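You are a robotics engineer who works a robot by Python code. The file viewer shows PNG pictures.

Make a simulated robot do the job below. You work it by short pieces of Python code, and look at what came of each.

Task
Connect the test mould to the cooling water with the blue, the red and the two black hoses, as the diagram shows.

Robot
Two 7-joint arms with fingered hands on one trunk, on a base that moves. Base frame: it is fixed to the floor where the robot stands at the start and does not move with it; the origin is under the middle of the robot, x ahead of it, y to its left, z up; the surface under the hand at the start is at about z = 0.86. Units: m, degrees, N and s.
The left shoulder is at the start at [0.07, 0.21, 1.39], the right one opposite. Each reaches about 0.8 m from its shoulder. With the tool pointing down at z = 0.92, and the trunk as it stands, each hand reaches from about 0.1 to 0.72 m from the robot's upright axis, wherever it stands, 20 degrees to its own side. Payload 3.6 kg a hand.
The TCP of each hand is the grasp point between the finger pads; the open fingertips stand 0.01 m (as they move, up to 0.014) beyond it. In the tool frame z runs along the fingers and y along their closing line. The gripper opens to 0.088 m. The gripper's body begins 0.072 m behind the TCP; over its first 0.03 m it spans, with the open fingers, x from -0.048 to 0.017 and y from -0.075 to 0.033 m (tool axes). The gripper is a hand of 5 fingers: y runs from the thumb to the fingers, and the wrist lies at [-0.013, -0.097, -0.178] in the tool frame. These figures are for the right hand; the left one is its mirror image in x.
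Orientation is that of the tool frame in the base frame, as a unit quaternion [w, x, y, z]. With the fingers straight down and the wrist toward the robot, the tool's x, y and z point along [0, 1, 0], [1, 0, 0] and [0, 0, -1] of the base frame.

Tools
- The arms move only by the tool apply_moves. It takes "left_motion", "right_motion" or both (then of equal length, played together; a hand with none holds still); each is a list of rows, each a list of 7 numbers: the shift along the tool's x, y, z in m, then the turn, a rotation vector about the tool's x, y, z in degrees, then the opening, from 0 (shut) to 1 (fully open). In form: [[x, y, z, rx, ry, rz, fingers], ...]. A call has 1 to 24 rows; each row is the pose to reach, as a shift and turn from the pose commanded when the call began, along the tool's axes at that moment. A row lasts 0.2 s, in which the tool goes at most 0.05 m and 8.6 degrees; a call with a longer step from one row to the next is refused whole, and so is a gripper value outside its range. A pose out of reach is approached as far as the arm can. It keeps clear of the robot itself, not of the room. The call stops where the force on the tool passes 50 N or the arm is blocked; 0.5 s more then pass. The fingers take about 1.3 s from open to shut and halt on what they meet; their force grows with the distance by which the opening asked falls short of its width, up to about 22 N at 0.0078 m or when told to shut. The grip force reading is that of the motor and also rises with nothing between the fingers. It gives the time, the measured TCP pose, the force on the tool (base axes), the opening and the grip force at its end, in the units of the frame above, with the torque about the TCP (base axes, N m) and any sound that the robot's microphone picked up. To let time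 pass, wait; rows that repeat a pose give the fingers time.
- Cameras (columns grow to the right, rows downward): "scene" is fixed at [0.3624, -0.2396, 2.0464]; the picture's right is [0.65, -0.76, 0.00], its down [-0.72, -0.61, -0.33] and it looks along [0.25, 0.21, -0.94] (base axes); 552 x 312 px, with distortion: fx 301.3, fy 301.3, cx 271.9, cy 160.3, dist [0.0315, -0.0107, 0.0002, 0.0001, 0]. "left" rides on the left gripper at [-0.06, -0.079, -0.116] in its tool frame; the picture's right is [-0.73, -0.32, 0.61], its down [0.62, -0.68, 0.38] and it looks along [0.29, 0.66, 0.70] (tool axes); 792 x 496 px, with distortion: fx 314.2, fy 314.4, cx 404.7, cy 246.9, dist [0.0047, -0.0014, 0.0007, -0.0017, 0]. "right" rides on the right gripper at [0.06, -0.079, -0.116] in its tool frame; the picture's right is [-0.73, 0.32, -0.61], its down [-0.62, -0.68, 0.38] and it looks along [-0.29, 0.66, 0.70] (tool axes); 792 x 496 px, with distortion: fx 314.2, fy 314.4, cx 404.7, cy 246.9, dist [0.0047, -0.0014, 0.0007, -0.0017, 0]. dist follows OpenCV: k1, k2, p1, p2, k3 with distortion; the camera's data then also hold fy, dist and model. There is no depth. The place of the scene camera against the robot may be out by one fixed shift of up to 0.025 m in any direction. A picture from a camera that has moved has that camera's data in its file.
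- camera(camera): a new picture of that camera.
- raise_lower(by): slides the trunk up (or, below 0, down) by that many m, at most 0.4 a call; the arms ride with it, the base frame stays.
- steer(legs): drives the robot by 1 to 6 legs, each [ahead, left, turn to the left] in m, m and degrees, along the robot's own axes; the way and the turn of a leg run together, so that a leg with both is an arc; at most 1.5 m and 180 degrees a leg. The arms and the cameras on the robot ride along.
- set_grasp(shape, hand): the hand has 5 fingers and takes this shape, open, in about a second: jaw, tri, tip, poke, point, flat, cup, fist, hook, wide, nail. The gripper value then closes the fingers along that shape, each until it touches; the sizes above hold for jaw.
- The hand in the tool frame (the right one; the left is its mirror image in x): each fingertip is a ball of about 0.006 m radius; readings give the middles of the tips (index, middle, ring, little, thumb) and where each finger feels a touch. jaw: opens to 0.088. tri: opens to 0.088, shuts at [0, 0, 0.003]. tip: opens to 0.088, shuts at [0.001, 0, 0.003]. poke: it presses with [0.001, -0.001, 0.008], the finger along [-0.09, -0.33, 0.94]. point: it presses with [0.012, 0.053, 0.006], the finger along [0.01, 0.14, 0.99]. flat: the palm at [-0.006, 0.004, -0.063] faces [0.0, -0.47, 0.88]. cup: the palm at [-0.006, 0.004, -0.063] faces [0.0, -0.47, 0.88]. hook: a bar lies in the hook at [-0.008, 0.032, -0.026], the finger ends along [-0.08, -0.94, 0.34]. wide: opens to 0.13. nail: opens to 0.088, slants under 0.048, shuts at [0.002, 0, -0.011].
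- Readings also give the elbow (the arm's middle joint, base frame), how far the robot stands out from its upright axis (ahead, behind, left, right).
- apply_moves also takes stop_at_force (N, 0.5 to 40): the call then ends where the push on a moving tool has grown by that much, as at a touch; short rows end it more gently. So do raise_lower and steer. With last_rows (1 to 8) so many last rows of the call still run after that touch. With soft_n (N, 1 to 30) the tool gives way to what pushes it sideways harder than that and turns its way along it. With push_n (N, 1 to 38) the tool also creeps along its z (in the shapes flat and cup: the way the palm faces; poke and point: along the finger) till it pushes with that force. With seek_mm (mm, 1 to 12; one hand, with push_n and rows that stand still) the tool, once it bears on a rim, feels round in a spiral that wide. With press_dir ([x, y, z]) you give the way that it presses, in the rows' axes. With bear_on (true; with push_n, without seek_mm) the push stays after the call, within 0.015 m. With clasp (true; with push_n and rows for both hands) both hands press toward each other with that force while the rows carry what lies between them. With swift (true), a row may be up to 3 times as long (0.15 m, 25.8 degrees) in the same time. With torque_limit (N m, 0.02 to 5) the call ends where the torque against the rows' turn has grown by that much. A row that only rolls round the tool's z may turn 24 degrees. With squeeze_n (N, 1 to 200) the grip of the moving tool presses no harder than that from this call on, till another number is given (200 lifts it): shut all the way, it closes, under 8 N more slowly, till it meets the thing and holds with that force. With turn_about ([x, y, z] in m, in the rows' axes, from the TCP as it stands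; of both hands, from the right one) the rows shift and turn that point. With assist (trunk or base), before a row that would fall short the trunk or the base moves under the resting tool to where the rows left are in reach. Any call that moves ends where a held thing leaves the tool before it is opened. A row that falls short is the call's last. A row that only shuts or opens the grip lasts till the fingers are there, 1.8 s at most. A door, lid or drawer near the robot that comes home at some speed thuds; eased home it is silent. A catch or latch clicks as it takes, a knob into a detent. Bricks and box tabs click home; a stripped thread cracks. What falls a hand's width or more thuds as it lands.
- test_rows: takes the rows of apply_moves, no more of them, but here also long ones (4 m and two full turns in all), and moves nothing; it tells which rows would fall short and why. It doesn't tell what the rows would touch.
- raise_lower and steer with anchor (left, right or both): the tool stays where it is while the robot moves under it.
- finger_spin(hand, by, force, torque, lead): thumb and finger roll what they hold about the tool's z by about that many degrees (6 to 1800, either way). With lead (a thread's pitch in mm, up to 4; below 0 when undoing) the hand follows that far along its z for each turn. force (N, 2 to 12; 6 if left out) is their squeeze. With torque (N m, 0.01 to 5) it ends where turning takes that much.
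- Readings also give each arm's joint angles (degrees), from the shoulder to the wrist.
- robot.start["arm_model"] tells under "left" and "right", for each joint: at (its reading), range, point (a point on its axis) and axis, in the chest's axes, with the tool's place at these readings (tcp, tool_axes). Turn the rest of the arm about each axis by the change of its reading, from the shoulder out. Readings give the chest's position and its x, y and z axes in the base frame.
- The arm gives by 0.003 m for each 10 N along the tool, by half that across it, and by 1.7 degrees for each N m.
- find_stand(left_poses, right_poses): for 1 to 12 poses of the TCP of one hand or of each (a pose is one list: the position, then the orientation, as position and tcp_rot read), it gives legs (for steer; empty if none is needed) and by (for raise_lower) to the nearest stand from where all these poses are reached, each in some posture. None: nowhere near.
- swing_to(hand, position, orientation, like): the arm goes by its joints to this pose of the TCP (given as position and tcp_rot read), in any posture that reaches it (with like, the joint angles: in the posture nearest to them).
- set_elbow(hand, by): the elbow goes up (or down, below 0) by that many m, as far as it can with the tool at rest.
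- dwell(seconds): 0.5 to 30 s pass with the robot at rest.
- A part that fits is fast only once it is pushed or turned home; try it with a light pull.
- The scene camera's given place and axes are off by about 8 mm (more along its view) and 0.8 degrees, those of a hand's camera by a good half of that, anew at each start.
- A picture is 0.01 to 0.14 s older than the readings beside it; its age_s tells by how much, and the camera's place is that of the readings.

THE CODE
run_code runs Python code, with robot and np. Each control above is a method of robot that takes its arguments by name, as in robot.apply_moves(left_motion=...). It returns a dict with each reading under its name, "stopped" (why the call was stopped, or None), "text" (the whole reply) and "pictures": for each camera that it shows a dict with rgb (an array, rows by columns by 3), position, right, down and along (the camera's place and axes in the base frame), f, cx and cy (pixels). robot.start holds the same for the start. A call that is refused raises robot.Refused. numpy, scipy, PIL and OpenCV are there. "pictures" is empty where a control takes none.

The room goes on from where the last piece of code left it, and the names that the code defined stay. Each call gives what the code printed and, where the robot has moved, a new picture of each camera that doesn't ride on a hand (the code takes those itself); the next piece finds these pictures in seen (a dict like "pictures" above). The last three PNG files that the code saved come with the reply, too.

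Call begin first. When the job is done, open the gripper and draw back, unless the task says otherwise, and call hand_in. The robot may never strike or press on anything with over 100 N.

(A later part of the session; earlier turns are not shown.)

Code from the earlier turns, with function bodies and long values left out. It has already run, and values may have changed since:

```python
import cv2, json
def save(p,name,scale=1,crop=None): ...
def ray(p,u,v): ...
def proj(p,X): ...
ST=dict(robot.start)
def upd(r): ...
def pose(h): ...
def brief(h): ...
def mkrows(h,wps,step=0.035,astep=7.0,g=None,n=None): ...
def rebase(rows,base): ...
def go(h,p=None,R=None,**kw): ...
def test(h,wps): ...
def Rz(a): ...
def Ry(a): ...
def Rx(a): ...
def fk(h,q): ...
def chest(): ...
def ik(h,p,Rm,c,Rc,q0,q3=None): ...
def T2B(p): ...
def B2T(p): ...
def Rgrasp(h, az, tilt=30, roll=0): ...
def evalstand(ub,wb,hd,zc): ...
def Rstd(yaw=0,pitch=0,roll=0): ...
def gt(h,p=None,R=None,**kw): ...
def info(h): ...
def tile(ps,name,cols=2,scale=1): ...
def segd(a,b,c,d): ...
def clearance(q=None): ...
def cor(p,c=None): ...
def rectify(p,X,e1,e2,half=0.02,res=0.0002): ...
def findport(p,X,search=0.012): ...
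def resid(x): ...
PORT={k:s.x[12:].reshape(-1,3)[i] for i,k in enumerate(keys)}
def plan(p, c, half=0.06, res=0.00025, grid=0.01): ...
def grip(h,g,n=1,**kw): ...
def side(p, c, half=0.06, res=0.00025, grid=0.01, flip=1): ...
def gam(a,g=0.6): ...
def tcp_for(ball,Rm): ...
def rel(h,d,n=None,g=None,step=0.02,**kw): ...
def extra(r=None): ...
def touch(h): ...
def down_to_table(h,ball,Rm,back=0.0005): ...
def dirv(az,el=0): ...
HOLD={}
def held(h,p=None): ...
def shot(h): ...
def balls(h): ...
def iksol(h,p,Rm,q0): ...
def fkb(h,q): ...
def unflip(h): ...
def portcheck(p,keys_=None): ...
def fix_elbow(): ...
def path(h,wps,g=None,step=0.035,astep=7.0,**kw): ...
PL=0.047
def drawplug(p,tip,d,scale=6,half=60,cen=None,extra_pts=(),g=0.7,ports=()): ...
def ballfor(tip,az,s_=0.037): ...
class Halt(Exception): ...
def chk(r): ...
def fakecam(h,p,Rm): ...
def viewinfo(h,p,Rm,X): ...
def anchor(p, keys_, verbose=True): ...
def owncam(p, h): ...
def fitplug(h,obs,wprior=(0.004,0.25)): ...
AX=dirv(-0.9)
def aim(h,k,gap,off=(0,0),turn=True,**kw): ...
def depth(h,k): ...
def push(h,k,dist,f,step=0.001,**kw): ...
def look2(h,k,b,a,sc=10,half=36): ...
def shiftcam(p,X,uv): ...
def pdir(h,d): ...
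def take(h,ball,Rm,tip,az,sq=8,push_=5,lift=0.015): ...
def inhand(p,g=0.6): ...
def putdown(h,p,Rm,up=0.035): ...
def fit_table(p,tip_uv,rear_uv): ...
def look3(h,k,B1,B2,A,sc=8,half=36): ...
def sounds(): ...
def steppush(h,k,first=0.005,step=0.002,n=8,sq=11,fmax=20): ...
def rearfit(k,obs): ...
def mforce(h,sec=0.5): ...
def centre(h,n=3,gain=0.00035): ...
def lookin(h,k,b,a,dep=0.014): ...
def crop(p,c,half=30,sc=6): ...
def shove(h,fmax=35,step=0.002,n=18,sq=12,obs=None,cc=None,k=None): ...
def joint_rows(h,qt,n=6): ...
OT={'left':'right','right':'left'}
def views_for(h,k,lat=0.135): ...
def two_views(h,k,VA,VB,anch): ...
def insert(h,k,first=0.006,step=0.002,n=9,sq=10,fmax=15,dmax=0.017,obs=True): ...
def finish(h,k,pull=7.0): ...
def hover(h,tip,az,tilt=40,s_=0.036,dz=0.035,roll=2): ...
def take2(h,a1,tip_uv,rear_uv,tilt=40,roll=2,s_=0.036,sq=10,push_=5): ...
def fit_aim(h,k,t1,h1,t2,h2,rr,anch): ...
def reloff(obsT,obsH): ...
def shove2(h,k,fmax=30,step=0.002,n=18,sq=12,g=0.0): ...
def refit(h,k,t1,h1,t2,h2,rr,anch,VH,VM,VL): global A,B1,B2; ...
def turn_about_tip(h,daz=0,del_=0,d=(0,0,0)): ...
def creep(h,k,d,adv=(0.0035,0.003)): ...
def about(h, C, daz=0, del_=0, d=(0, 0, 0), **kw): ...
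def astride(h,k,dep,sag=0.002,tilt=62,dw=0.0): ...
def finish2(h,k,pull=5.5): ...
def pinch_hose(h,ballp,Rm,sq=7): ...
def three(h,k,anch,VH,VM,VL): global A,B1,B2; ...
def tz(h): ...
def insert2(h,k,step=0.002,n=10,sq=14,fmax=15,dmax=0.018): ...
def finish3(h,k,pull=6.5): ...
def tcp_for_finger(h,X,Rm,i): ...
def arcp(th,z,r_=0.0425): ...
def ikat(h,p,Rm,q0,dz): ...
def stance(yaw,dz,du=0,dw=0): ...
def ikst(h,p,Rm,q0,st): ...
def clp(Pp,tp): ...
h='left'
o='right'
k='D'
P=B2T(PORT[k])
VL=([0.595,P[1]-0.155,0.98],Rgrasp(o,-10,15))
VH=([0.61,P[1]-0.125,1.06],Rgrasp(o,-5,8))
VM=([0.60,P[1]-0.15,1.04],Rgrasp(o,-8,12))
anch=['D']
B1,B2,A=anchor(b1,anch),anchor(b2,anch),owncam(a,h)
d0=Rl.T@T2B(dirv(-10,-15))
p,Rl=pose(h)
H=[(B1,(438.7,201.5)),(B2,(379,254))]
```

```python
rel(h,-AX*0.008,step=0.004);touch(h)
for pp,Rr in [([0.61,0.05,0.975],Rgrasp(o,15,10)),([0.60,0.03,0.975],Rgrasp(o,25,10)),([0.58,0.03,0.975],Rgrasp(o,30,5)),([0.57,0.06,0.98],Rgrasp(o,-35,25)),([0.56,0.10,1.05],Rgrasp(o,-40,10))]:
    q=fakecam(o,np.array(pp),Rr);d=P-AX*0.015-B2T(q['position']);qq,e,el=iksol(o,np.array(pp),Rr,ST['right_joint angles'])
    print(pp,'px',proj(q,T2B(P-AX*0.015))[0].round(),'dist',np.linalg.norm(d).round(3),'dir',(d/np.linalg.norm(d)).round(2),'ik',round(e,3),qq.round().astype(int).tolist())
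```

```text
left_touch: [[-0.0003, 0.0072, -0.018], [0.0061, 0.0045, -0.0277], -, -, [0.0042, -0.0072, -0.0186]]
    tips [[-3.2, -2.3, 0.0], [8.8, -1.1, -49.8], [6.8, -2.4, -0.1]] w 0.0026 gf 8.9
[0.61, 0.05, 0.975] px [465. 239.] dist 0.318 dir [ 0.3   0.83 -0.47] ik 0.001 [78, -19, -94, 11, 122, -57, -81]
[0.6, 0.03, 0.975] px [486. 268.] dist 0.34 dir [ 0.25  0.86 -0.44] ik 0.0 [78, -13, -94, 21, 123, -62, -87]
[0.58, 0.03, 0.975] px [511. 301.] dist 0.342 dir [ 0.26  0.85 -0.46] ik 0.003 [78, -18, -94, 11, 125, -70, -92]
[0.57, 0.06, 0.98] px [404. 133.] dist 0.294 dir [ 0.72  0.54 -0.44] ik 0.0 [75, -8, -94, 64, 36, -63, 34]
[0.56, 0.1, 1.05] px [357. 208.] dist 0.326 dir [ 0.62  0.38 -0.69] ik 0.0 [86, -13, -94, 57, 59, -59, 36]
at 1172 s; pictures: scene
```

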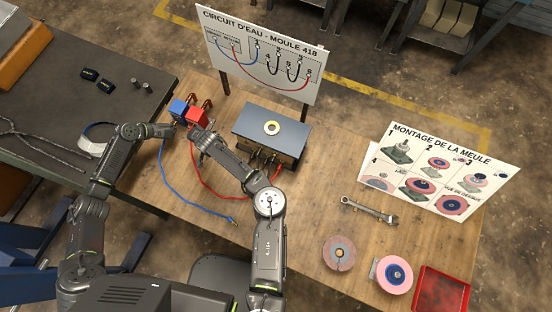

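```python
VL2=([0.60,0.05,0.93],Rgrasp(o,0,32))
print(test(o,[(T2B(VL2[0]),VL2[1])]))
chk(gt(o,*VM));chk(gt(o,*VH));b2=shot(o);chk(gt(o,*VM));chk(gt(o,*VL));b1=shot(o)
r=gt(o,*VL2,step=0.015,stop_at_force=4);b3=shot(o);a=shot(h);touch(h)
B1,B2,B3,A=anchor(b1,anch),anchor(b2,anch),anchor(b3,anch),owncam(a,h)
t,d=held(h);tile([drawplug(x,*held(h,x),scale=11,half=24,ports=k,cen=t-d*0.002) for x in (B3,B1,B2)],'s.png',3)
save(drawplug(A,*held(h,A),scale=8,half=36,ports=k,cen=t-d*0.045,g=0.45),'a.png')
```

```text
every row is in reach
right fingertips at the last pose, as now bent (base frame): [[0.557, 0.241, 0.926], [0.548, 0.214, 0.967], [0.556, 0.213, 0.98], [0.561, 0.214, 0.989], [0.568, 0.202, 0.926]]
right T [0.5984 0.0636 1.0404] elb [ 0.42 -0.29  1.24] F [-0.   0.2  0.3] w 0.0271 gf 0.1 j [83, -3, -89, 55, 81, -48, -16]
right T [0.6101 0.0918 1.0589] elb [ 0.4  -0.23  1.25] F [-0.3  1.   0.3] w 0.0271 gf 0.0 j [84, -16, -81, 30, 92, -54, -36]
right T [0.6006 0.0625 1.0394] elb [ 0.42 -0.29  1.24] F [-0.2 -0.6 -0.2] w 0.0271 gf 0.0 j [83, -3, -88, 54, 82, -49, -18]
right T [0.5939 0.0573 0.9802] elb [ 0.42 -0.3   1.21] F [ 0.1 -0.4  0.3] w 0.0271 gf 0.0 j [79, -2, -96, 58, 73, -41, -8]
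right T [0.6014 0.0513 0.9309] elb [ 0.42 -0.31  1.17] F [ 0.4 -0.4  1.3] w 0.0271 gf 0.0 j [72, 0, -98, 63, 49, -32, -7]
    left_touch: [[-0.0003, 0.0066, -0.0185], [0.0062, 0.0029, -0.0279], -, -, [0.0029, -0.0066, -0.0189]]
    tips [[-3.2, -2.3, 0.0], [8.8, -1.1, -49.8], [6.8, -2.4, -0.1]] w 0.0023 gf 9.1
anchored 1 [-0.6  0.4 -0.1]
anchored 1 [-0.3  1.1  0.8]
no anchor
at 1180 s; pictures: scene, s.png, a.png
```

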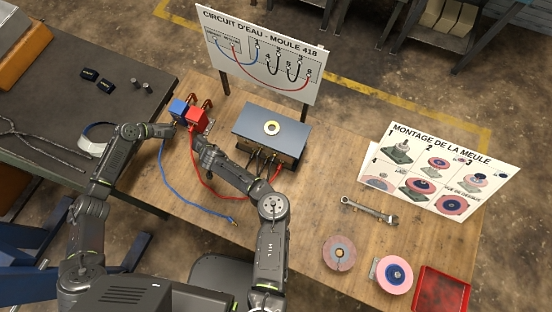

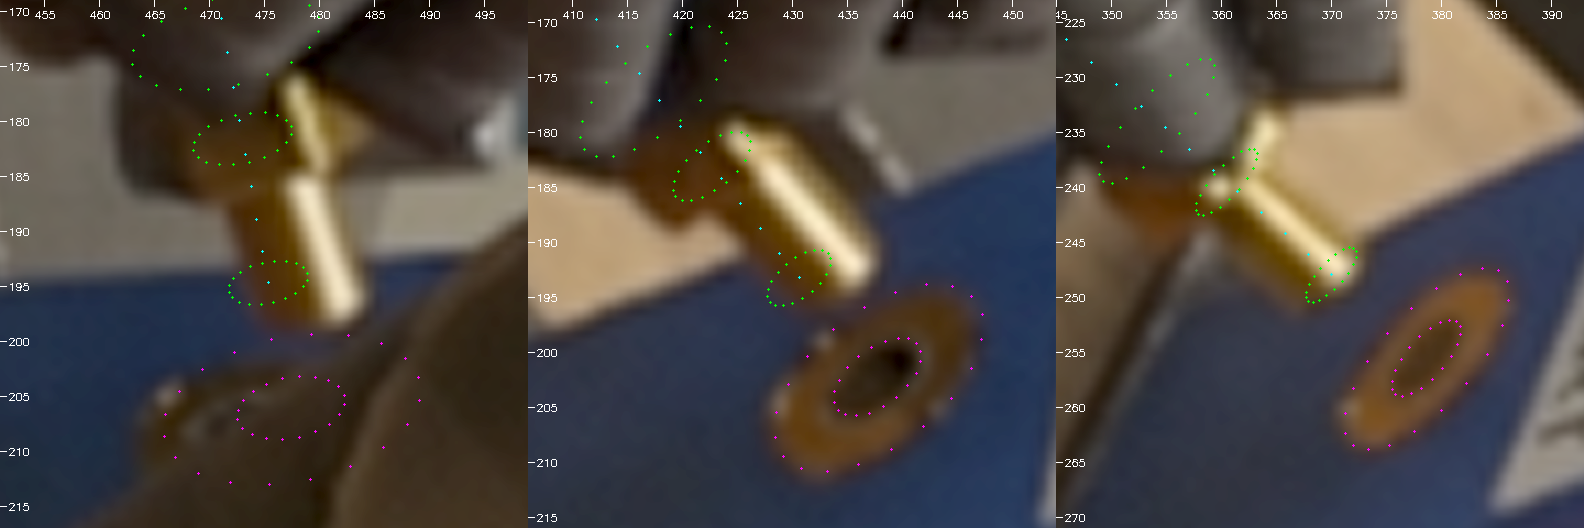

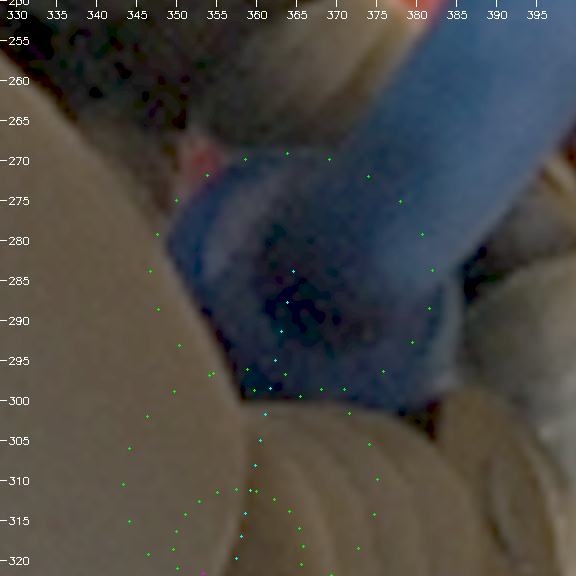

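```python
def anchor_px(p,uv,k):
    q=cor(p);oo,d=ray(q,*uv);v=PORT[k]-oo;raw=dict(p.get('raw',p));raw['position']=raw['position']+(v-d*(v@d));return raw
B3=anchor_px(b3,(475.2,205.3),k)
H=[(B1,(437.7,202.2)),(B2,(378.6,255.5)),(B3,(475.2,205.3))]
d1=reloff([(B1,(433.8,194.3)),(B2,(369.7,248.5)),(B3,(479.3,197.3))],H);d2=reloff([(B1,(426,185)),(B2,(361,241)),(B3,(476,185.5))],H)
fitplug(h,[(B1,0,(433.8,194.3),0.6),(B1,0.0135,(426,185),0.9),(B2,0,(369.7,248.5),0.6),(B2,0.0135,(361,241),0.9),(B3,0,(479.3,197.3),0.8),(B3,0.0135,(476,185.5),1.0),(A,PL,(367,286),1.5)],wprior=(0.006,0.6))
depth(h,k)
```

```text
tip-hole mm [-15.9  -7.6   7.3] res [0.3 1.4 1.6] [0. 0. 0.] hole-PORT [ 0.  0. -0.]
tip-hole mm [-27.6  -6.3   5.9] res [0.5 1.2 1.6] [0. 0. 0.] hole-PORT [ 0.  0. -0.]
res [ 0.9  0.9 -0.7 -1.   1.7  2.6  0.1 -0.1 -0.3 -1.4 -1.1 -3.1 -0.1 -0.3  0.   0.  -0.2 -0.3 -0.3] sd [0.3 0.8 1.1 1.4 1.6]
tip [0.6454 0.2065 0.9404] az -11.5 el 9.1 grip point in tool [  8.5   2.6 -20.1]
depth mm -14.8 lateral [-7.5  6.9] F [-0.3 -0.1 -0.9]
at 1180 s; pictures: none, as the robot has not moved
```

```python
grip(h,0.0,squeeze_n=9)
p,Rl=pose(h);HOLD[h]=(HOLD[h][0],Rl.T@T2B(dirv(-9,6)))
chk(aim(h,k,0.012,step=0.004,astep=2.5));touch(h);depth(h,k);info(h);print(clearance())
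VL2=([0.595,0.04,0.94],Rgrasp(o,-6,28))
def three3():
    global B1,B2,B3,A,b3
    chk(gt(o,*VL,step=0.02));chk(gt(o,*VM));chk(gt(o,*VH));b2=shot(o);chk(gt(o,*VM));chk(gt(o,*VL));b1=shot(o)
    r=gt(o,*VL2,step=0.015,stop_at_force=4);b3=shot(o);a=shot(h);touch(h);depth(h,k)
    B1,B2,B3,A=anchor(b1,anch),anchor(b2,anch),anchor(b3,anch),owncam(a,h)
    t,d=held(h);tile([drawplug(x,*held(h,x),scale=11,half=24,ports=k,cen=t-d*0.002) for x in (B3,B1,B2)],'s.png',3)
    save(drawplug(A,*held(h,A),scale=8,half=36,ports=k,cen=t-d*0.045,g=0.45),'a.png')
three3()
```

```text
left_touch: [[-0.001, 0.0072, -0.0168], [0.0065, 0.0028, -0.0274], -, -, [0.0041, -0.0072, -0.019]]
    tips [[-2.6, -0.9, -0.2], [8.8, -1.1, -49.8], [6.1, -3.6, 0.2]] w 0.0034 gf 6.3
depth mm -12.3 lateral [-0.4 -0.4] F [-0.2  0.8  0.1]
left T [0.6145 0.2226 0.9103] elb [0.21 0.22 1.09] F [-0.2  0.8  0.1] w 0.0034 gf 6.3 j [41, 37, -32, 64, 76, -56, -102]
0.12474257352002932
right T [0.595  0.0572 0.9809] elb [ 0.42 -0.3   1.2 ] F [-0.9  0.7 -0.5] w 0.0271 gf 0.1 j [77, -3, -91, 57, 69, -44, -10]
right T [0.601  0.0644 1.0391] elb [ 0.42 -0.29  1.22] F [-0.7  0.3 -0.3] w 0.0271 gf 0.1 j [81, -4, -84, 54, 78, -51, -18]
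right T [0.6131 0.0886 1.0582] elb [ 0.4  -0.23  1.24] F [1.1 0.6 0.5] w 0.0271 gf 0.0 j [83, -16, -77, 29, 88, -56, -37]
right T [0.5979 0.0643 1.04  ] elb [ 0.43 -0.29  1.23] F [ 0.1 -0.   0.1] w 0.0271 gf 0.0 j [82, -3, -86, 56, 79, -50, -17]
right T [0.5955 0.0581 0.9805] elb [ 0.42 -0.3   1.2 ] F [-0.1 -0.3  0.2] w 0.0271 gf 0.0 j [76, -3, -91, 57, 69, -44, -10]
right T [0.5947 0.0387 0.942 ] elb [ 0.42 -0.32  1.18] F [-0.4  0.5  0.4] w 0.0271 gf 0.0 j [74, 2, -98, 67, 47, -38, 2]
    left_touch: [[-0.0015, 0.0072, -0.0168], [0.0064, 0.0036, -0.0285], -, -, [0.0038, -0.0069, -0.0197]]
    tips [[-2.6, -0.9, -0.2], [8.8, -1.1, -49.8], [6.1, -3.6, 0.2]] w 0.0034 gf 5.8
depth mm -11.7 lateral [-1.2 -1.1] F [0.1 0.8 0.1]
anchored 1 [-0.7  0.8  0.4]
anchored 1 [0.3 0.5 0.6]
anchored 1 [0.  0.5 1.4]
at 1191 s; pictures: scene, s.png, a.png
```

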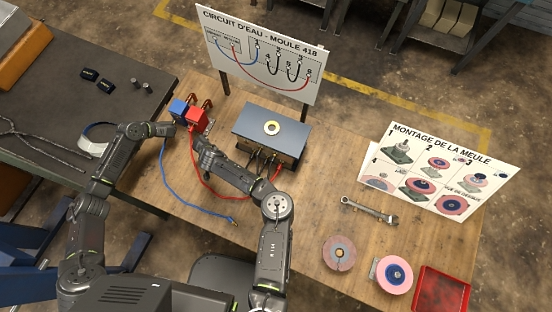

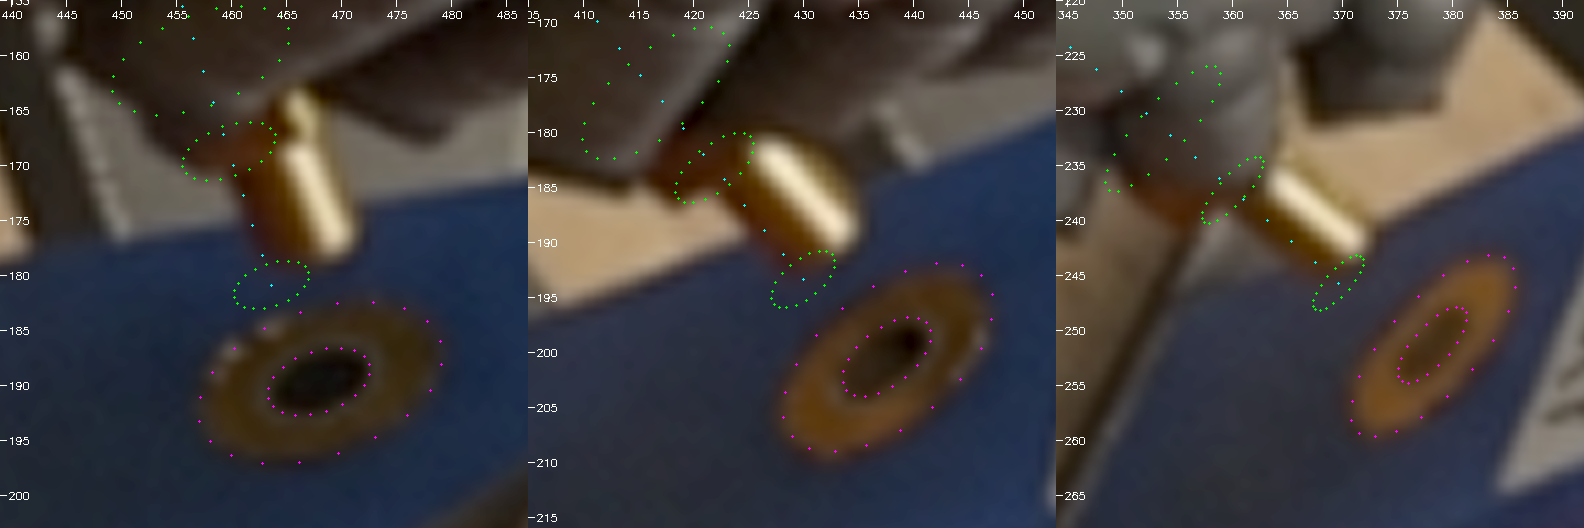

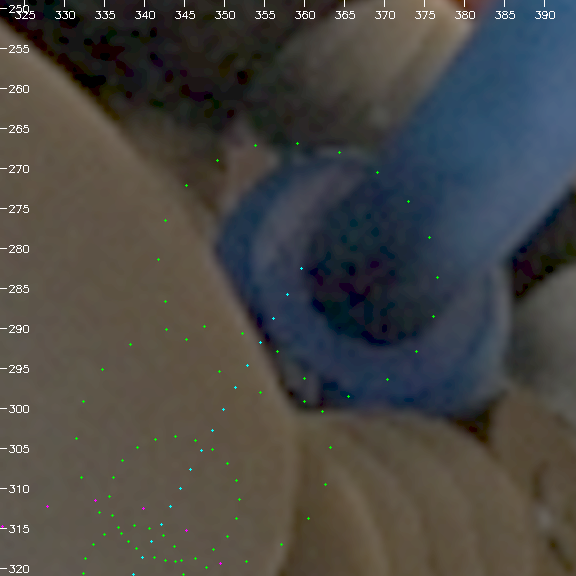

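```python
H=[(B1,(437.5,200.4)),(B2,(378.2,251.3)),(B3,(468,189.6))]
d1=reloff([(B1,(431.3,190)),(B2,(369.7,243)),(B3,(467,176.8))],H);d2=reloff([(B1,(424.5,183)),(B2,(361.5,237.5)),(B3,(464,168))],H)
fitplug(h,[(B1,0,(431.3,190),0.6),(B2,0,(369.7,243),0.6),(B3,0,(467,176.8),0.6),(A,PL,(368.5,285),1.5)],wprior=(0.006,0.6))
depth(h,k)
```

```text
tip-hole mm [-15.2  -1.3   3. ] res [0.3 0.5 0.6] [0.1 0.  0. ] hole-PORT [-0. -0.  0.]
tip-hole mm [-26.5  -3.1   3.3] res [0.4 0.7 0.7] [0.1 0.  0. ] hole-PORT [-0. -0.  0.]
res [ 0.2 -0.4 -0.3 -0.6 -0.2  1.  -0.  -0.  -0.4 -0.5 -0.1 -0.2 -0.1] sd [0.5 0.8 1.3 1.3 1.8]
tip [0.6448 0.2122 0.9367] az -5.5 el 7.7 grip point in tool [  6.7   0.8 -22.8]
depth mm -15.5 lateral [-1.8  3.2] F [0.1 0.8 0.1]
at 1191 s; pictures: none, as the robot has not moved
```

```python
rel(h,AX*0.010+[0,0.0016,-0.0031],n=4)
three3()
```

```text
right T [0.5942 0.0599 0.9782] elb [ 0.42 -0.29  1.2 ] F [-0.3  0.5  0.4] w 0.0271 gf 0.1 j [77, -3, -91, 57, 70, -44, -9]
right T [0.6008 0.0624 1.0408] elb [ 0.42 -0.29  1.23] F [-0.5  0.3 -1. ] w 0.0271 gf 0.0 j [82, -3, -86, 55, 79, -50, -17]
right T [0.6124 0.0899 1.0592] elb [ 0.4  -0.23  1.24] F [ 0.6 -0.5  0. ] w 0.0271 gf 0.0 j [83, -16, -79, 29, 90, -55, -37]
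right T [0.5974 0.065  1.0395] elb [ 0.42 -0.29  1.23] F [-0.6 -0.1  0.5] w 0.0271 gf 0.0 j [82, -4, -87, 55, 78, -50, -16]
right T [0.5955 0.0567 0.9826] elb [ 0.42 -0.3   1.2 ] F [-0.3 -0.   0.5] w 0.0271 gf 0.1 j [77, -2, -92, 57, 71, -43, -10]
right T [0.5948 0.0416 0.9376] elb [ 0.42 -0.32  1.18] F [-0.2 -0.6 -0.2] w 0.0271 gf 0.1 j [72, 1, -96, 66, 47, -38, 1]
    left_touch: [[-0.0009, 0.0072, -0.0175], [0.0059, 0.0025, -0.0273], -, -, [0.004, -0.0072, -0.0188]]
    tips [[-2.6, -0.9, -0.2], [8.8, -1.1, -49.8], [6.1, -3.6, 0.2]] w 0.0034 gf 6.2
depth mm -5.9 lateral [0.8 1.5] F [-0.5  0.3 -0.5]
anchored 1 [-0.8  0.6 -0.1]
anchored 1 [-0.1 -0.2 -0.2]
anchored 1 [0.1 0.5 1.8]
at 1200 s; pictures: scene, s.png, a.png
```

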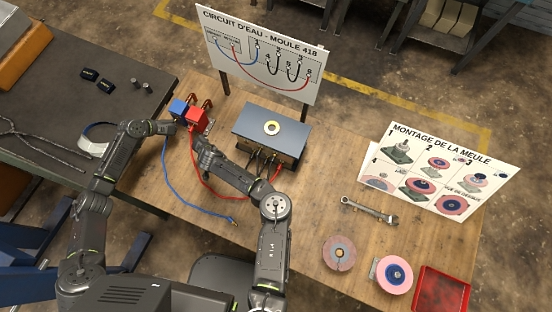

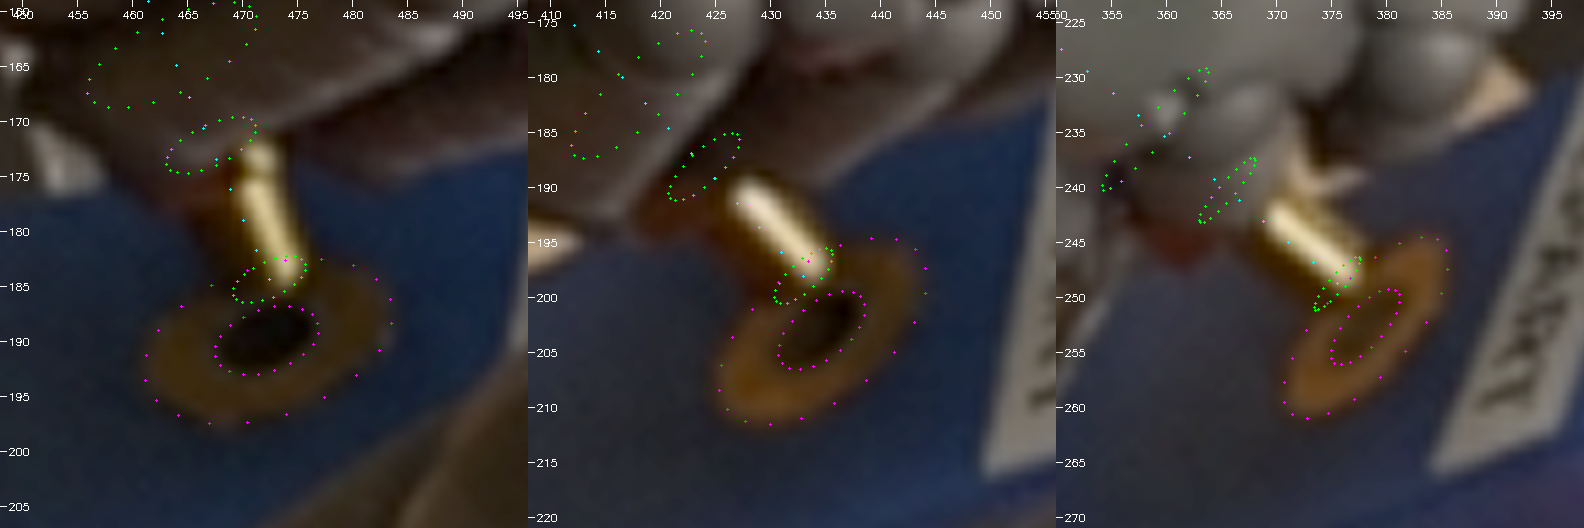

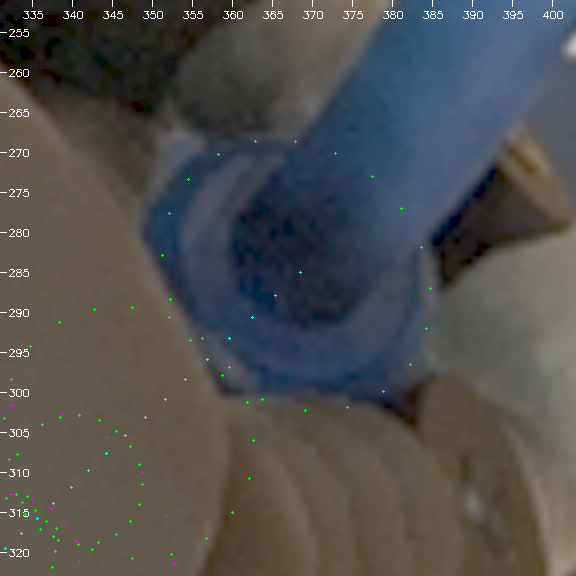

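```python
H=[(B1,(434.7,203)),(B2,(378.1,252.7)),(B3,(472,189.8))]
d1=reloff([(B1,(432.3,198.5)),(B2,(375.7,249.3)),(B3,(472,184.3))],H)
e=d1-AX*(d1@AX);cor_=-(0.65*e+0.35*np.array([0,0.0008,0.0015]));print(cor_)
def creep2(h,k,d,adv):
    o=OT[h];cc=B2T(PORT[k])-AX*0.008;ims=[]
    if np.linalg.norm(d)>0: rel(h,d,n=1)
    depth(h,k);ims.append(crop(shot(o),cc,20,9))
    for x in adv:
        r=rel(h,AX*x,n=1);depth(h,k);ims.append(crop(shot(o),cc,20,9))
        if r['stopped'] or B2T(ST[h+'_force'])[0]<-2.2: break
    touch(h);tile(ims,'a.png',len(ims));return r
r=creep2(h,k,cor_,(0.003,0.002,0.002))
```

```text
tip-hole mm [-5.4  0.8  1. ] res [0.3 0.6 0.6] [0.1 0.1 0.1] hole-PORT [ 0.2  0.3 -0.2]
[-0.     -0.0007 -0.0012]
depth mm -6.0 lateral [-0.1  0.5] F [ 0.9  0.3 -0.8]
depth mm -3.2 lateral [0.6 0.6] F [0.3 0.1 0.1]
depth mm -0.9 lateral [-0.2  0.3] F [-0.3 -0.7 -0.8]
depth mm 0.4 lateral [-0.5 -1. ] F [-1.1  0.3 -0.6]
    left_touch: [[-0.0004, 0.0077, -0.0177], [0.0071, 0.0055, -0.0271], -, -, [0.0035, -0.007, -0.019]]
    tips [[-2.6, -0.9, -0.2], [8.8, -1.1, -49.8], [5.2, -2.6, 0.4]] w 0.0034 gf 6.7
at 1203 s; pictures: scene, a.png
```

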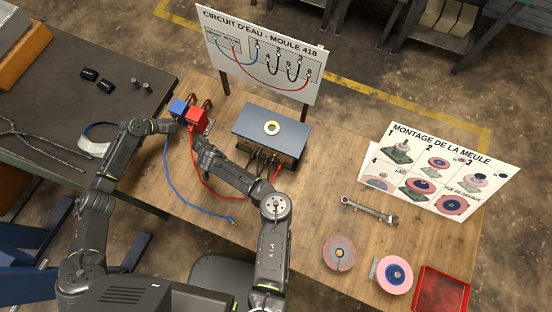

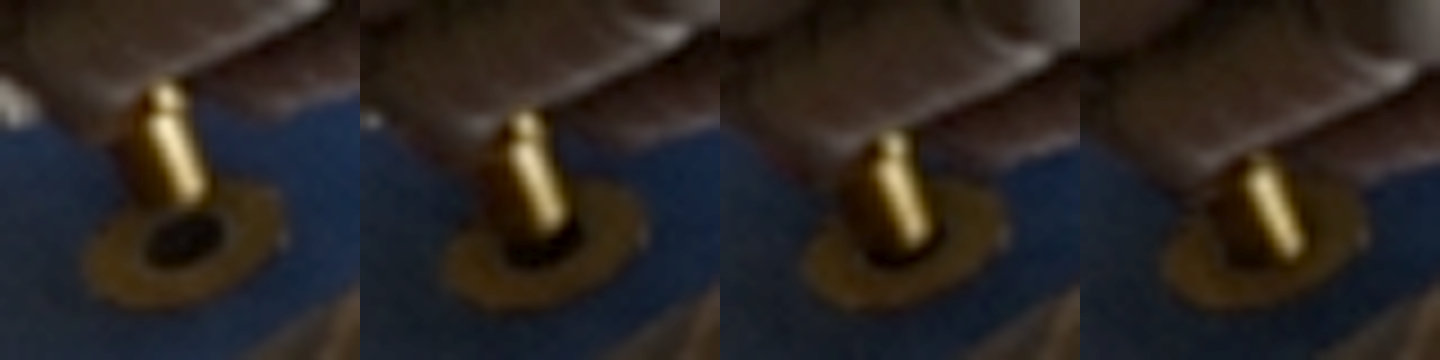

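```python
ims=[];cc=P-AX*0.010;lat=np.zeros(3)
for i in range(8):
    r=rel(h,AX*0.002+lat+[0,0,0.0003 if 1<=i<5 else 0],n=1,squeeze_n=9 if i<2 else 14);depth(h,k);touch(h);snd=sounds()
    F=B2T(ST[h+'_force']);l=F-AX*(F@AX);lat=np.clip(l*0.00025,-0.001,0.001) if np.linalg.norm(l)>1.2 else np.zeros(3)
    ims.append(crop(shot(o),cc,22,8))
    if snd: print(snd)
    if r['stopped'] or snd or F[0]<-10 or (i<2 and F[0]<-4.5): break
tile(ims,'a.png',4);info(h)
```

```text
depth mm 3.4 lateral [ 0.1 -0.3] F [-3.   1.4 -0.4]
    left_touch: [[-0.0017, 0.0064, -0.018], [0.0069, 0.0056, -0.0268], -, -, [0.0031, -0.0069, -0.0192]]
    tips [[-2.8, -1.9, 0.0], [8.8, -1.1, -49.8], [5.2, -2.6, 0.4]] w 0.0026 gf 9.0
depth mm 4.8 lateral [0.  0.1] F [-4.7  0.8 -1.6]
    left_touch: [[-0.0007, 0.0075, -0.0183], [0.0067, 0.0052, -0.0271], -, -, [0.0041, -0.0072, -0.0188]]
    tips [[-2.8, -1.9, 0.0], [8.8, -1.1, -49.8], [5.2, -2.6, 0.4]] w 0.0027 gf 8.8
left T [0.6353 0.2234 0.9067] elb [0.23 0.21 1.1 ] F [-4.7  0.8 -1.6] w 0.0027 gf 8.8 j [45, 33, -33, 54, 76, -56, -107]
at 1205 s; pictures: scene, a.png
```

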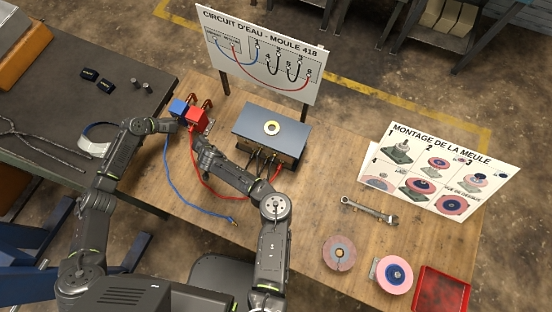

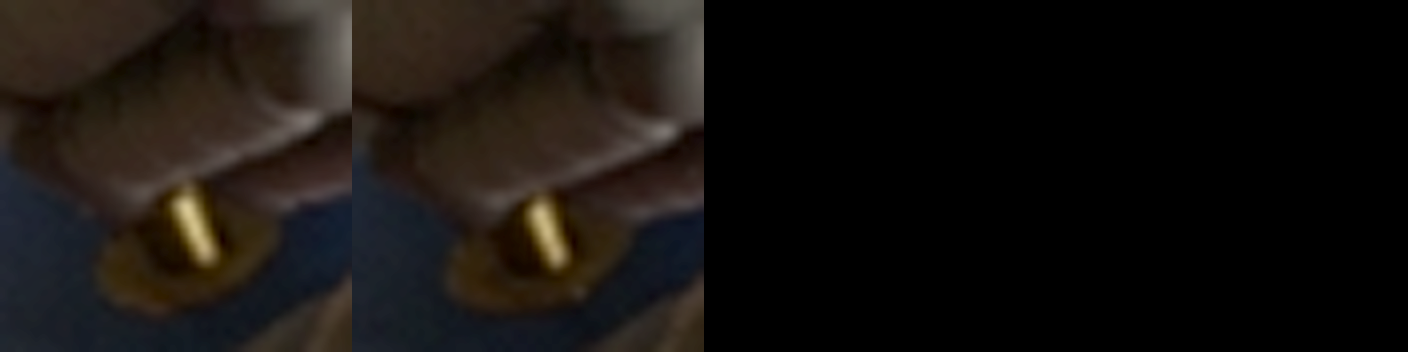

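```python
ims=[];lat=np.zeros(3)
for i in range(8):
    r=rel(h,AX*0.002+lat,n=1,squeeze_n=13);depth(h,k);touch(h);snd=sounds()
    F=B2T(ST[h+'_force']);l=F-AX*(F@AX);lat=np.clip(l*0.00025,-0.001,0.001) if np.linalg.norm(l)>1.2 else np.zeros(3)
    ims.append(crop(shot(o),cc,22,8))
    if snd: print(snd)
    if r['stopped'] or snd or F[0]<-12.5: break
tile(ims,'a.png',4);info(h)
a=shot(h);save(drawplug(owncam(a,h),P+AX*0.010,AX,scale=7,half=50,ports=k,cen=P-AX*0.03,g=0.45),'b.png')
```

```text
depth mm 5.2 lateral [-0.5 -0.3] F [-8.2 -0.4 -2. ]
    left_touch: [[-0.0015, 0.0058, -0.0179], [0.0069, 0.004, -0.0268], -, -, [0.0035, -0.0073, -0.0193]]
    tips [[-3.2, -4.5, -0.3], [7.9, -0.8, -50.7], [6.8, -1.4, -0.5]] w 0.0034 gf 12.8
depth mm 7.7 lateral [ 0.2 -0.5] F [-10.2   0.9  -1.8]
    left_touch: [[-0.0018, 0.0064, -0.0177], [0.0076, 0.0052, -0.0279], -, -, [0.004, -0.0065, -0.0181]]
    tips [[-3.2, -4.5, -0.3], [7.9, -0.8, -50.7], [6.7, -2.1, 0.5]] w 0.0034 gf 12.8
depth mm 8.8 lateral [0.3 0.1] F [-9.5 -0.6  0.5]
    left_touch: [[-0.0032, 0.0054, -0.0193], [0.0068, 0.0047, -0.0276], -, -, [0.003, -0.0063, -0.0191]]
    tips [[-4.0, -4.9, -1.4], [7.9, -0.8, -50.7], [6.3, -1.6, -0.4]] w 0.0034 gf 13.1
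depth mm 11.1 lateral [-0.3 -0.5] F [-10.3  -1.4  -0.4]
    left_touch: [[-0.002, 0.0065, -0.0182], [0.0072, 0.0046, -0.0273], -, -, [0.0039, -0.0075, -0.0195]]
    tips [[-3.1, -3.9, -0.2], [7.9, -0.8, -50.7], [7.0, -2.0, -0.2]] w 0.0022 gf 12.8
depth mm 12.4 lateral [-0.5 -0.4] F [-11.6  -2.3  -0.3]
    left_touch: [[-0.002, 0.0064, -0.0172], [0.0071, 0.0047, -0.0285], -, -, [0.004, -0.0069, -0.0195]]
    tips [[-3.1, -3.9, -0.2], [7.9, -0.8, -50.7], [7.0, -2.0, -0.2]] w 0.0027 gf 13.3
depth mm 12.8 lateral [-0.4 -0.5] F [-12.8  -0.8   0. ]
    left_touch: [[-0.002, 0.0049, -0.0191], [0.0069, 0.0037, -0.0281], -, -, [0.0046, -0.008, -0.0196]]
    tips [[-3.5, -4.6, -1.6], [7.9, -0.8, -50.7], [7.0, -2.0, -0.2]] w 0.0028 gf 13.2
left T [0.6434 0.2228 0.9059] elb [0.25 0.2  1.11] F [-12.8  -0.8   0. ] w 0.0028 gf 13.2 j [47, 31, -33, 49, 76, -56, -110]
at 1209 s; pictures: scene, a.png, b.png
```

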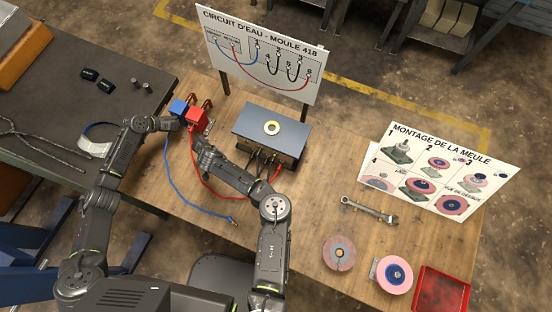

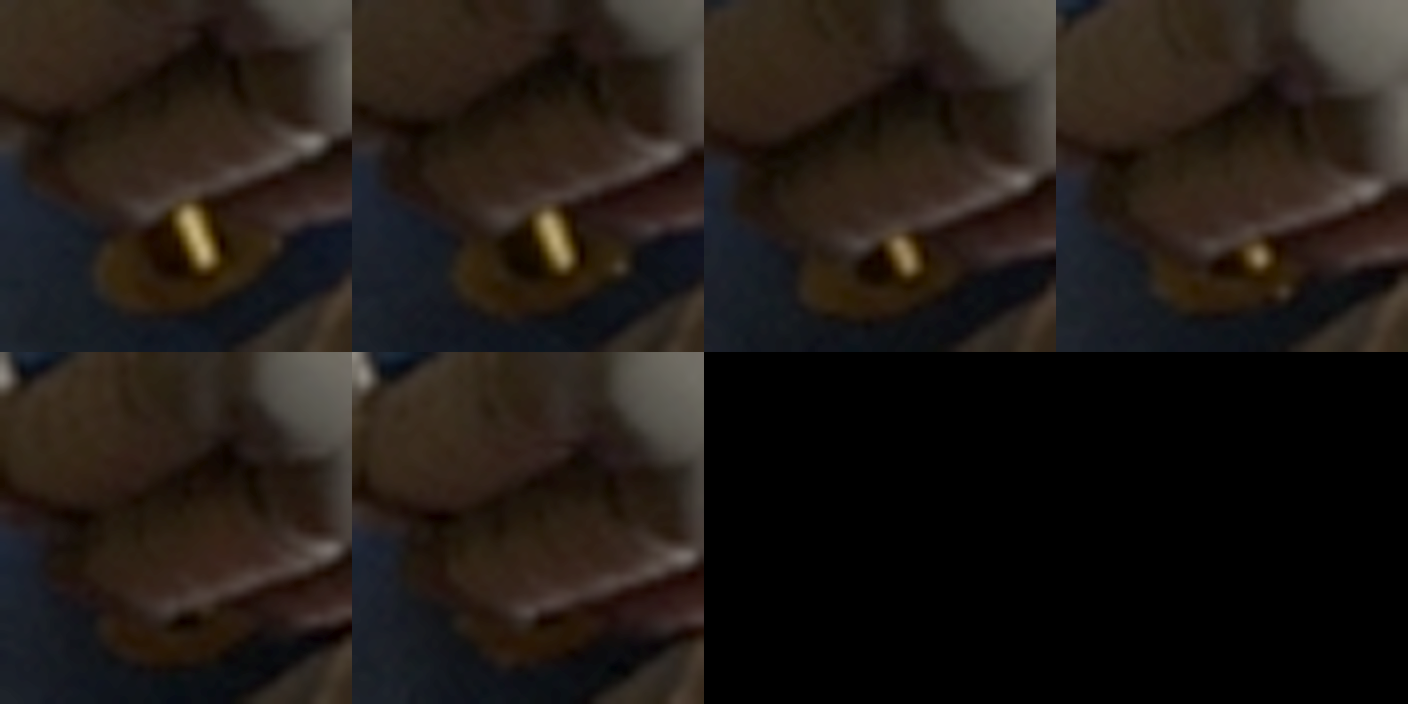

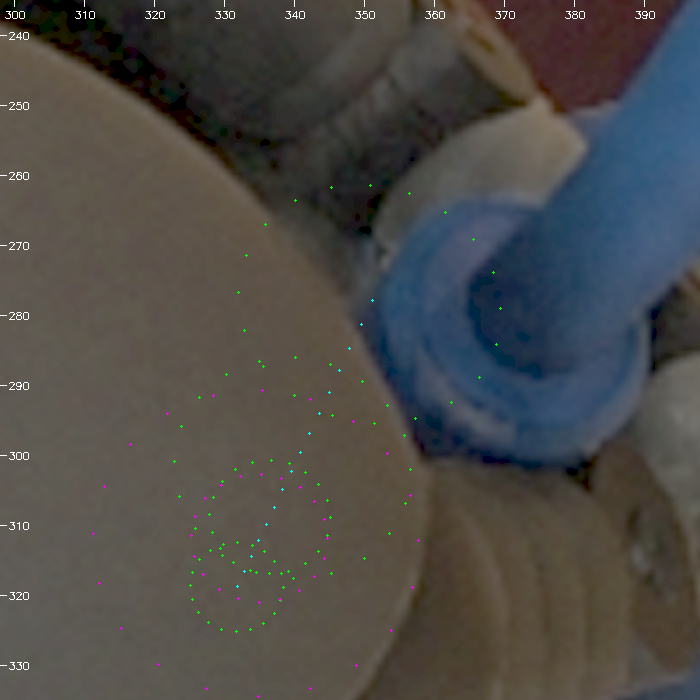

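```python
ims=[];im2=[]
for i in range(4):
    F=B2T(ST[h+'_force']);adv=np.clip((8.5+F[0])*0.0003,-0.001,0.0012)
    r=rel(h,AX*adv+[0,0,0.0018],n=1,squeeze_n=13);depth(h,k);touch(h);snd=sounds()
    ims.append(crop(shot(o),cc,22,8));a=shot(h);im2.append(cv2.resize(drawplug(owncam(a,h),P+AX*0.008,AX,scale=4,half=44,ports=k,cen=P-AX*0.035,g=0.45),(352,352)))
    if r['stopped'] or snd or abs(B2T(ST[h+'_force'])[2])>6: break
n_=len(ims);tile(ims+im2,'a.png',n_);info(h);print(snd)
```

```text
depth mm 13.1 lateral [0.1 0.2] F [-8.4 -0.1 -1.3]
    left_touch: [[-0.002, 0.0043, -0.0186], [0.0068, 0.0034, -0.0287], -, [0.0421, 0.0108, -0.0348], [0.0035, -0.007, -0.0194]]
    tips [[-3.5, -4.6, -1.6], [7.9, -0.8, -50.7], [7.0, -1.5, -1.2]] w 0.0039 gf 12.9
depth mm 14.3 lateral [0.3 2.5] F [-8.1 -0.4 -2.9]
    left_touch: [[-0.0029, 0.0063, -0.0181], [0.0069, 0.0026, -0.029], -, [0.0419, 0.0103, -0.0349], [0.0036, -0.007, -0.0196]]
    tips [[-3.5, -4.6, -1.6], [7.9, -0.8, -50.7], [7.0, -1.5, -1.2]] w 0.004 gf 13.3
depth mm 14.6 lateral [-0.5  3.4] F [-9.6 -1.3 -4.6]
    left_touch: [[-0.0016, 0.0063, -0.0174], [0.0056, 0.0028, -0.029], -, [0.0413, 0.0097, -0.0347], [0.0045, -0.0075, -0.0206]]
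    tips [[-3.5, -4.6, -1.6], [7.9, -0.8, -50.7], [7.0, -1.5, -1.2]] w 0.004 gf 13.0
depth mm 14.8 lateral [1.1 4.3] F [-9.6 -1.  -5.6]
    left_touch: [[-0.0006, 0.0066, -0.0183], [0.0063, 0.0032, -0.0294], -, [0.0407, 0.01, -0.035], [0.0046, -0.0075, -0.0204]]
    tips [[-3.5, -4.6, -1.6], [7.9, -0.8, -50.7], [7.0, -1.5, -1.2]] w 0.004 gf 13.0
left T [0.6453 0.2242 0.9108] elb [0.25 0.21 1.11] F [-9.6 -1.  -5.6] w 0.004 gf 13.0 j [48, 31, -33, 51, 76, -56, -109]
[]
at 1212 s; pictures: scene, a.png
```

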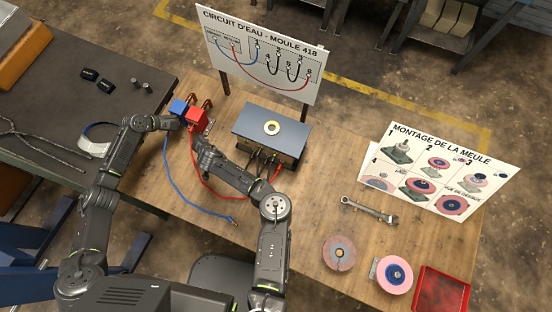

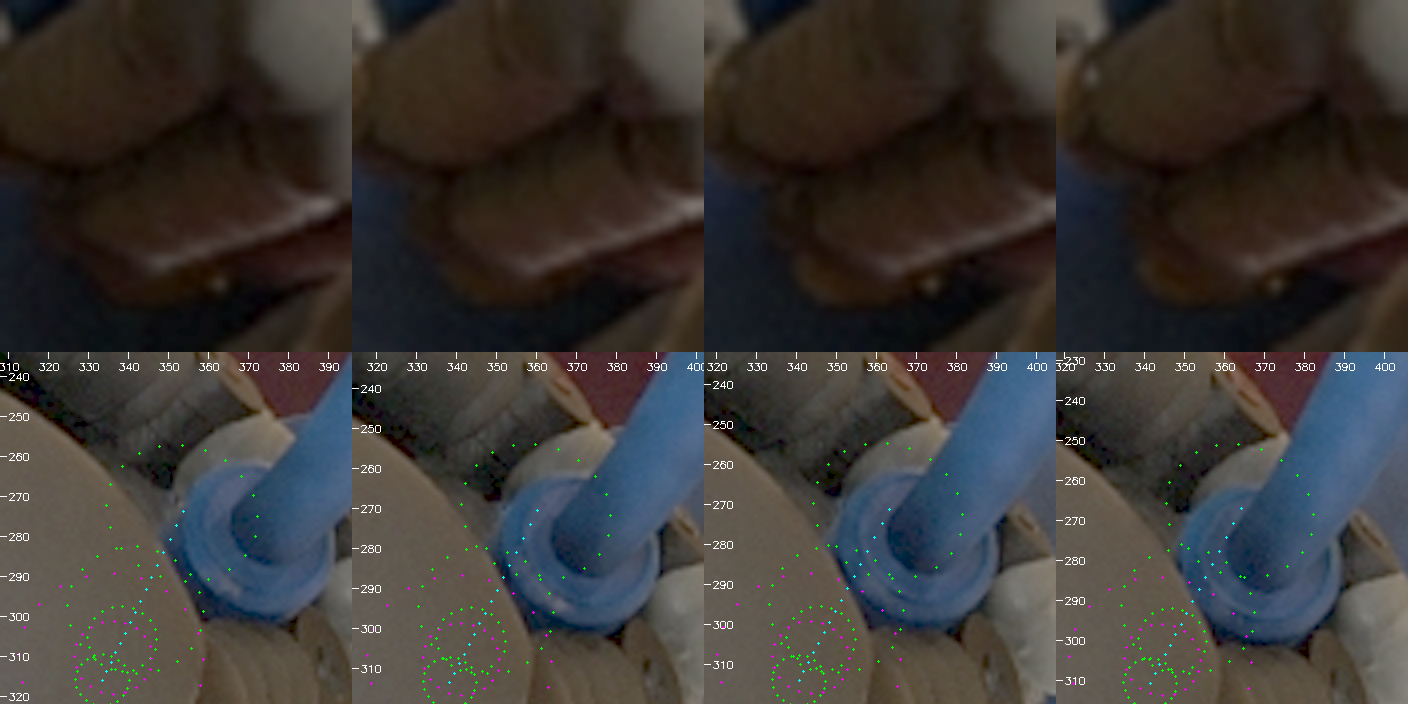

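```python
ims=[];im2=[]
rel(h,-AX*0.002+[0,-0.001,-0.001],n=1,squeeze_n=13);depth(h,k);touch(h)
for i in range(5):
    p,Rl=pose(h);G=B2T(p+Rl@np.array([0.003,0,-0.021]))
    F=B2T(ST[h+'_force']);adv=np.clip((4+F[0])*0.0003,-0.001,0.001);l=F-AX*(F@AX);lat=np.clip(l*0.00025,-0.001,0.001) if np.linalg.norm(l)>1.5 else np.zeros(3)
    r=about(h,G,del_=3,d=AX*adv+lat+[0,-0.0004,0],squeeze_n=13);print('G-P',((G-P)*1000).round(1),'F',B2T(ST[h+'_force']).round(1));touch(h);snd=sounds()
    ims.append(crop(shot(o),cc,22,7));a=shot(h);im2.append(cv2.resize(drawplug(owncam(a,h),P+AX*0.008,AX,scale=4,half=44,ports=k,cen=P-AX*0.035,g=0.45),(308,308)))
    if r['stopped'] or snd or abs(B2T(ST[h+'_force'])[2])>7: break
n_=len(ims);tile(ims+im2,'a.png',n_);info(h);print(snd,clearance())
```

```text
depth mm 13.8 lateral [0.3 5.1] F [-4.8  1.3 -3.7]
    left_touch: [[-0.001, 0.0062, -0.0176], [0.0067, 0.0037, -0.0289], -, [0.0421, 0.0105, -0.0349], [0.0038, -0.0069, -0.0179]]
    tips [[-3.5, -4.6, -1.6], [7.9, -0.8, -50.7], [7.0, -1.5, -1.2]] w 0.004 gf 12.4
G-P [-24.9   4.5  -3.4] F [-2.5  0.2 -2.1]
    left_touch: [[-0.0006, 0.0058, -0.0175], [0.0065, 0.0028, -0.0291], -, -, [0.003, -0.0072, -0.0182]]
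    tips [[-3.5, -4.6, -1.6], [7.9, -0.8, -50.7], [7.0, -1.5, -1.2]] w 0.004 gf 13.1
G-P [-24.1   3.   -6. ] F [-4.5  1.1 -1.6]
    left_touch: [[-0.0005, 0.0057, -0.018], [0.0055, 0.0031, -0.0291], -, -, [0.0043, -0.0071, -0.0181]]
    tips [[-3.5, -4.6, -1.6], [7.9, -0.8, -50.7], [7.0, -1.5, -1.2]] w 0.004 gf 12.9
G-P [-25.7   2.5  -5.2] F [-3.5  0.7 -2.6]
    left_touch: [[-0.0008, 0.006, -0.0185], [0.0057, 0.0025, -0.0292], -, -, [0.0037, -0.0072, -0.0183]]
    tips [[-3.5, -4.6, -1.6], [7.9, -0.8, -50.7], [7.0, -1.5, -1.2]] w 0.004 gf 12.9
G-P [-23.    1.8  -6.1] F [-3.1  1.1 -3. ]
    left_touch: [[-0.001, 0.0065, -0.0185], [0.0065, 0.001, -0.0298], -, -, [0.0041, -0.0077, -0.0173]]
    tips [[-3.5, -4.6, -1.6], [7.9, -0.8, -50.7], [7.0, -1.5, -1.2]] w 0.004 gf 12.6
G-P [-24.1   1.4  -7.2] F [-3.3  0.7 -2.2]
    left_touch: [[-0.0012, 0.0051, -0.0178], [0.0049, 0.0012, -0.0303], -, -, [0.0035, -0.0072, -0.0176]]
    tips [[-3.5, -4.6, -1.6], [7.9, -0.8, -50.7], [7.0, -1.5, -1.2]] w 0.004 gf 13.2
left T [0.6497 0.2217 0.911 ] elb [0.21 0.21 1.08] F [-3.3  0.7 -2.2] w 0.004 gf 13.2 j [37, 32, -26, 59, 81, -44, -119]
[] 0.13914283860787222
at 1215 s; pictures: scene, a.png
```

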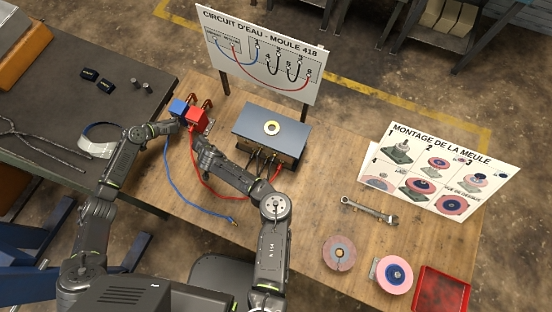

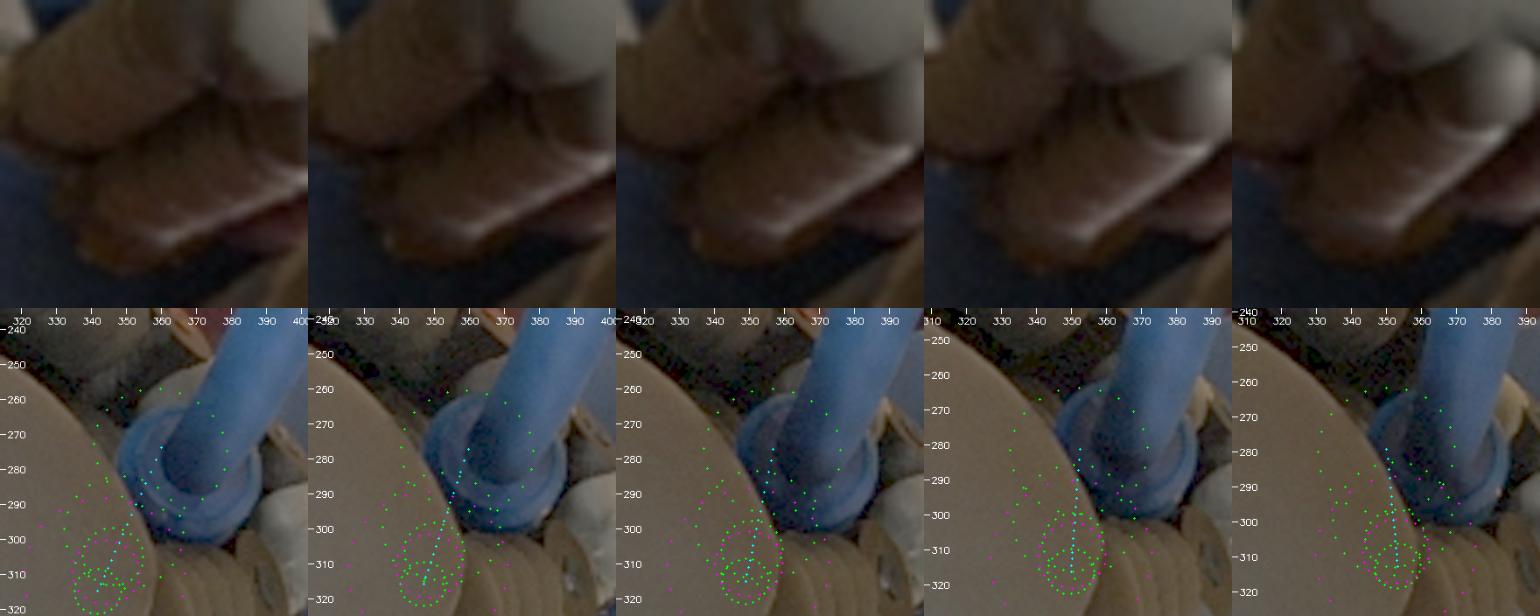

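```python
ims=[];im2=[]
for i,dd in enumerate([(0.0005,0.002),(0.001,0.002),(0.0018,0.0007),(0.0018,0.0003),(0.0018,0),(0.0018,0)]):
    r=rel(h,AX*dd[0]+[0,0,dd[1]],n=1,squeeze_n=15);p,Rl=pose(h);G=B2T(p+Rl@np.array([0.003,0,-0.021]));F=B2T(ST[h+'_force'])
    print('G-P',((G-P)*1000).round(1),'F',F.round(1));touch(h);snd=sounds()
    a=shot(h);im2.append(drawplug(owncam(a,h),P+AX*0.010,AX,scale=6,half=38,ports=k,cen=P-AX*0.035,g=0.4))
    if r['stopped'] or snd or abs(F[2])>7.5 or F[0]<-15: break
tile(im2,'a.png',3);info(h);print(snd,clearance())
```

```text
G-P [-24.    2.8  -6.5] F [-3.9  1.9 -4. ]
    left_touch: [[-0.0012, 0.0061, -0.0179], [0.0051, 0.0007, -0.0304], -, -, [0.0035, -0.0059, -0.018]]
    tips [[-2.6, -4.9, -1.3], [7.9, -0.8, -50.7], [7.0, -1.5, -1.2]] w 0.0035 gf 14.8
G-P [-23.7   2.7  -6.5] F [-5.2  0.  -7.5]
    left_touch: [[-0.0004, 0.006, -0.0182], [0.004, 0.0009, -0.0307], -, -, [0.0045, -0.0076, -0.0176]]
    tips [[-3.2, -4.9, -0.6], [7.9, -0.8, -50.7], [7.0, -1.5, -1.2]] w 0.0029 gf 15.1
G-P [-22.9   1.9  -5.6] F [-9.6  0.7 -8. ]
    left_touch: [[-0.0017, 0.0055, -0.0178], [0.005, 0.0001, -0.0312], -, -, [0.0042, -0.0078, -0.0197]]
    tips [[-3.1, -6.4, -2.2], [7.9, -0.8, -50.7], [7.0, -1.5, -1.2]] w 0.0027 gf 14.8
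left T [0.6507 0.221  0.9123] elb [0.21 0.2  1.08] F [-9.6  0.7 -8. ] w 0.0027 gf 14.8 j [38, 32, -26, 59, 81, -44, -119]
[] 0.13822897949039586
at 1217 s; pictures: scene, a.png
```

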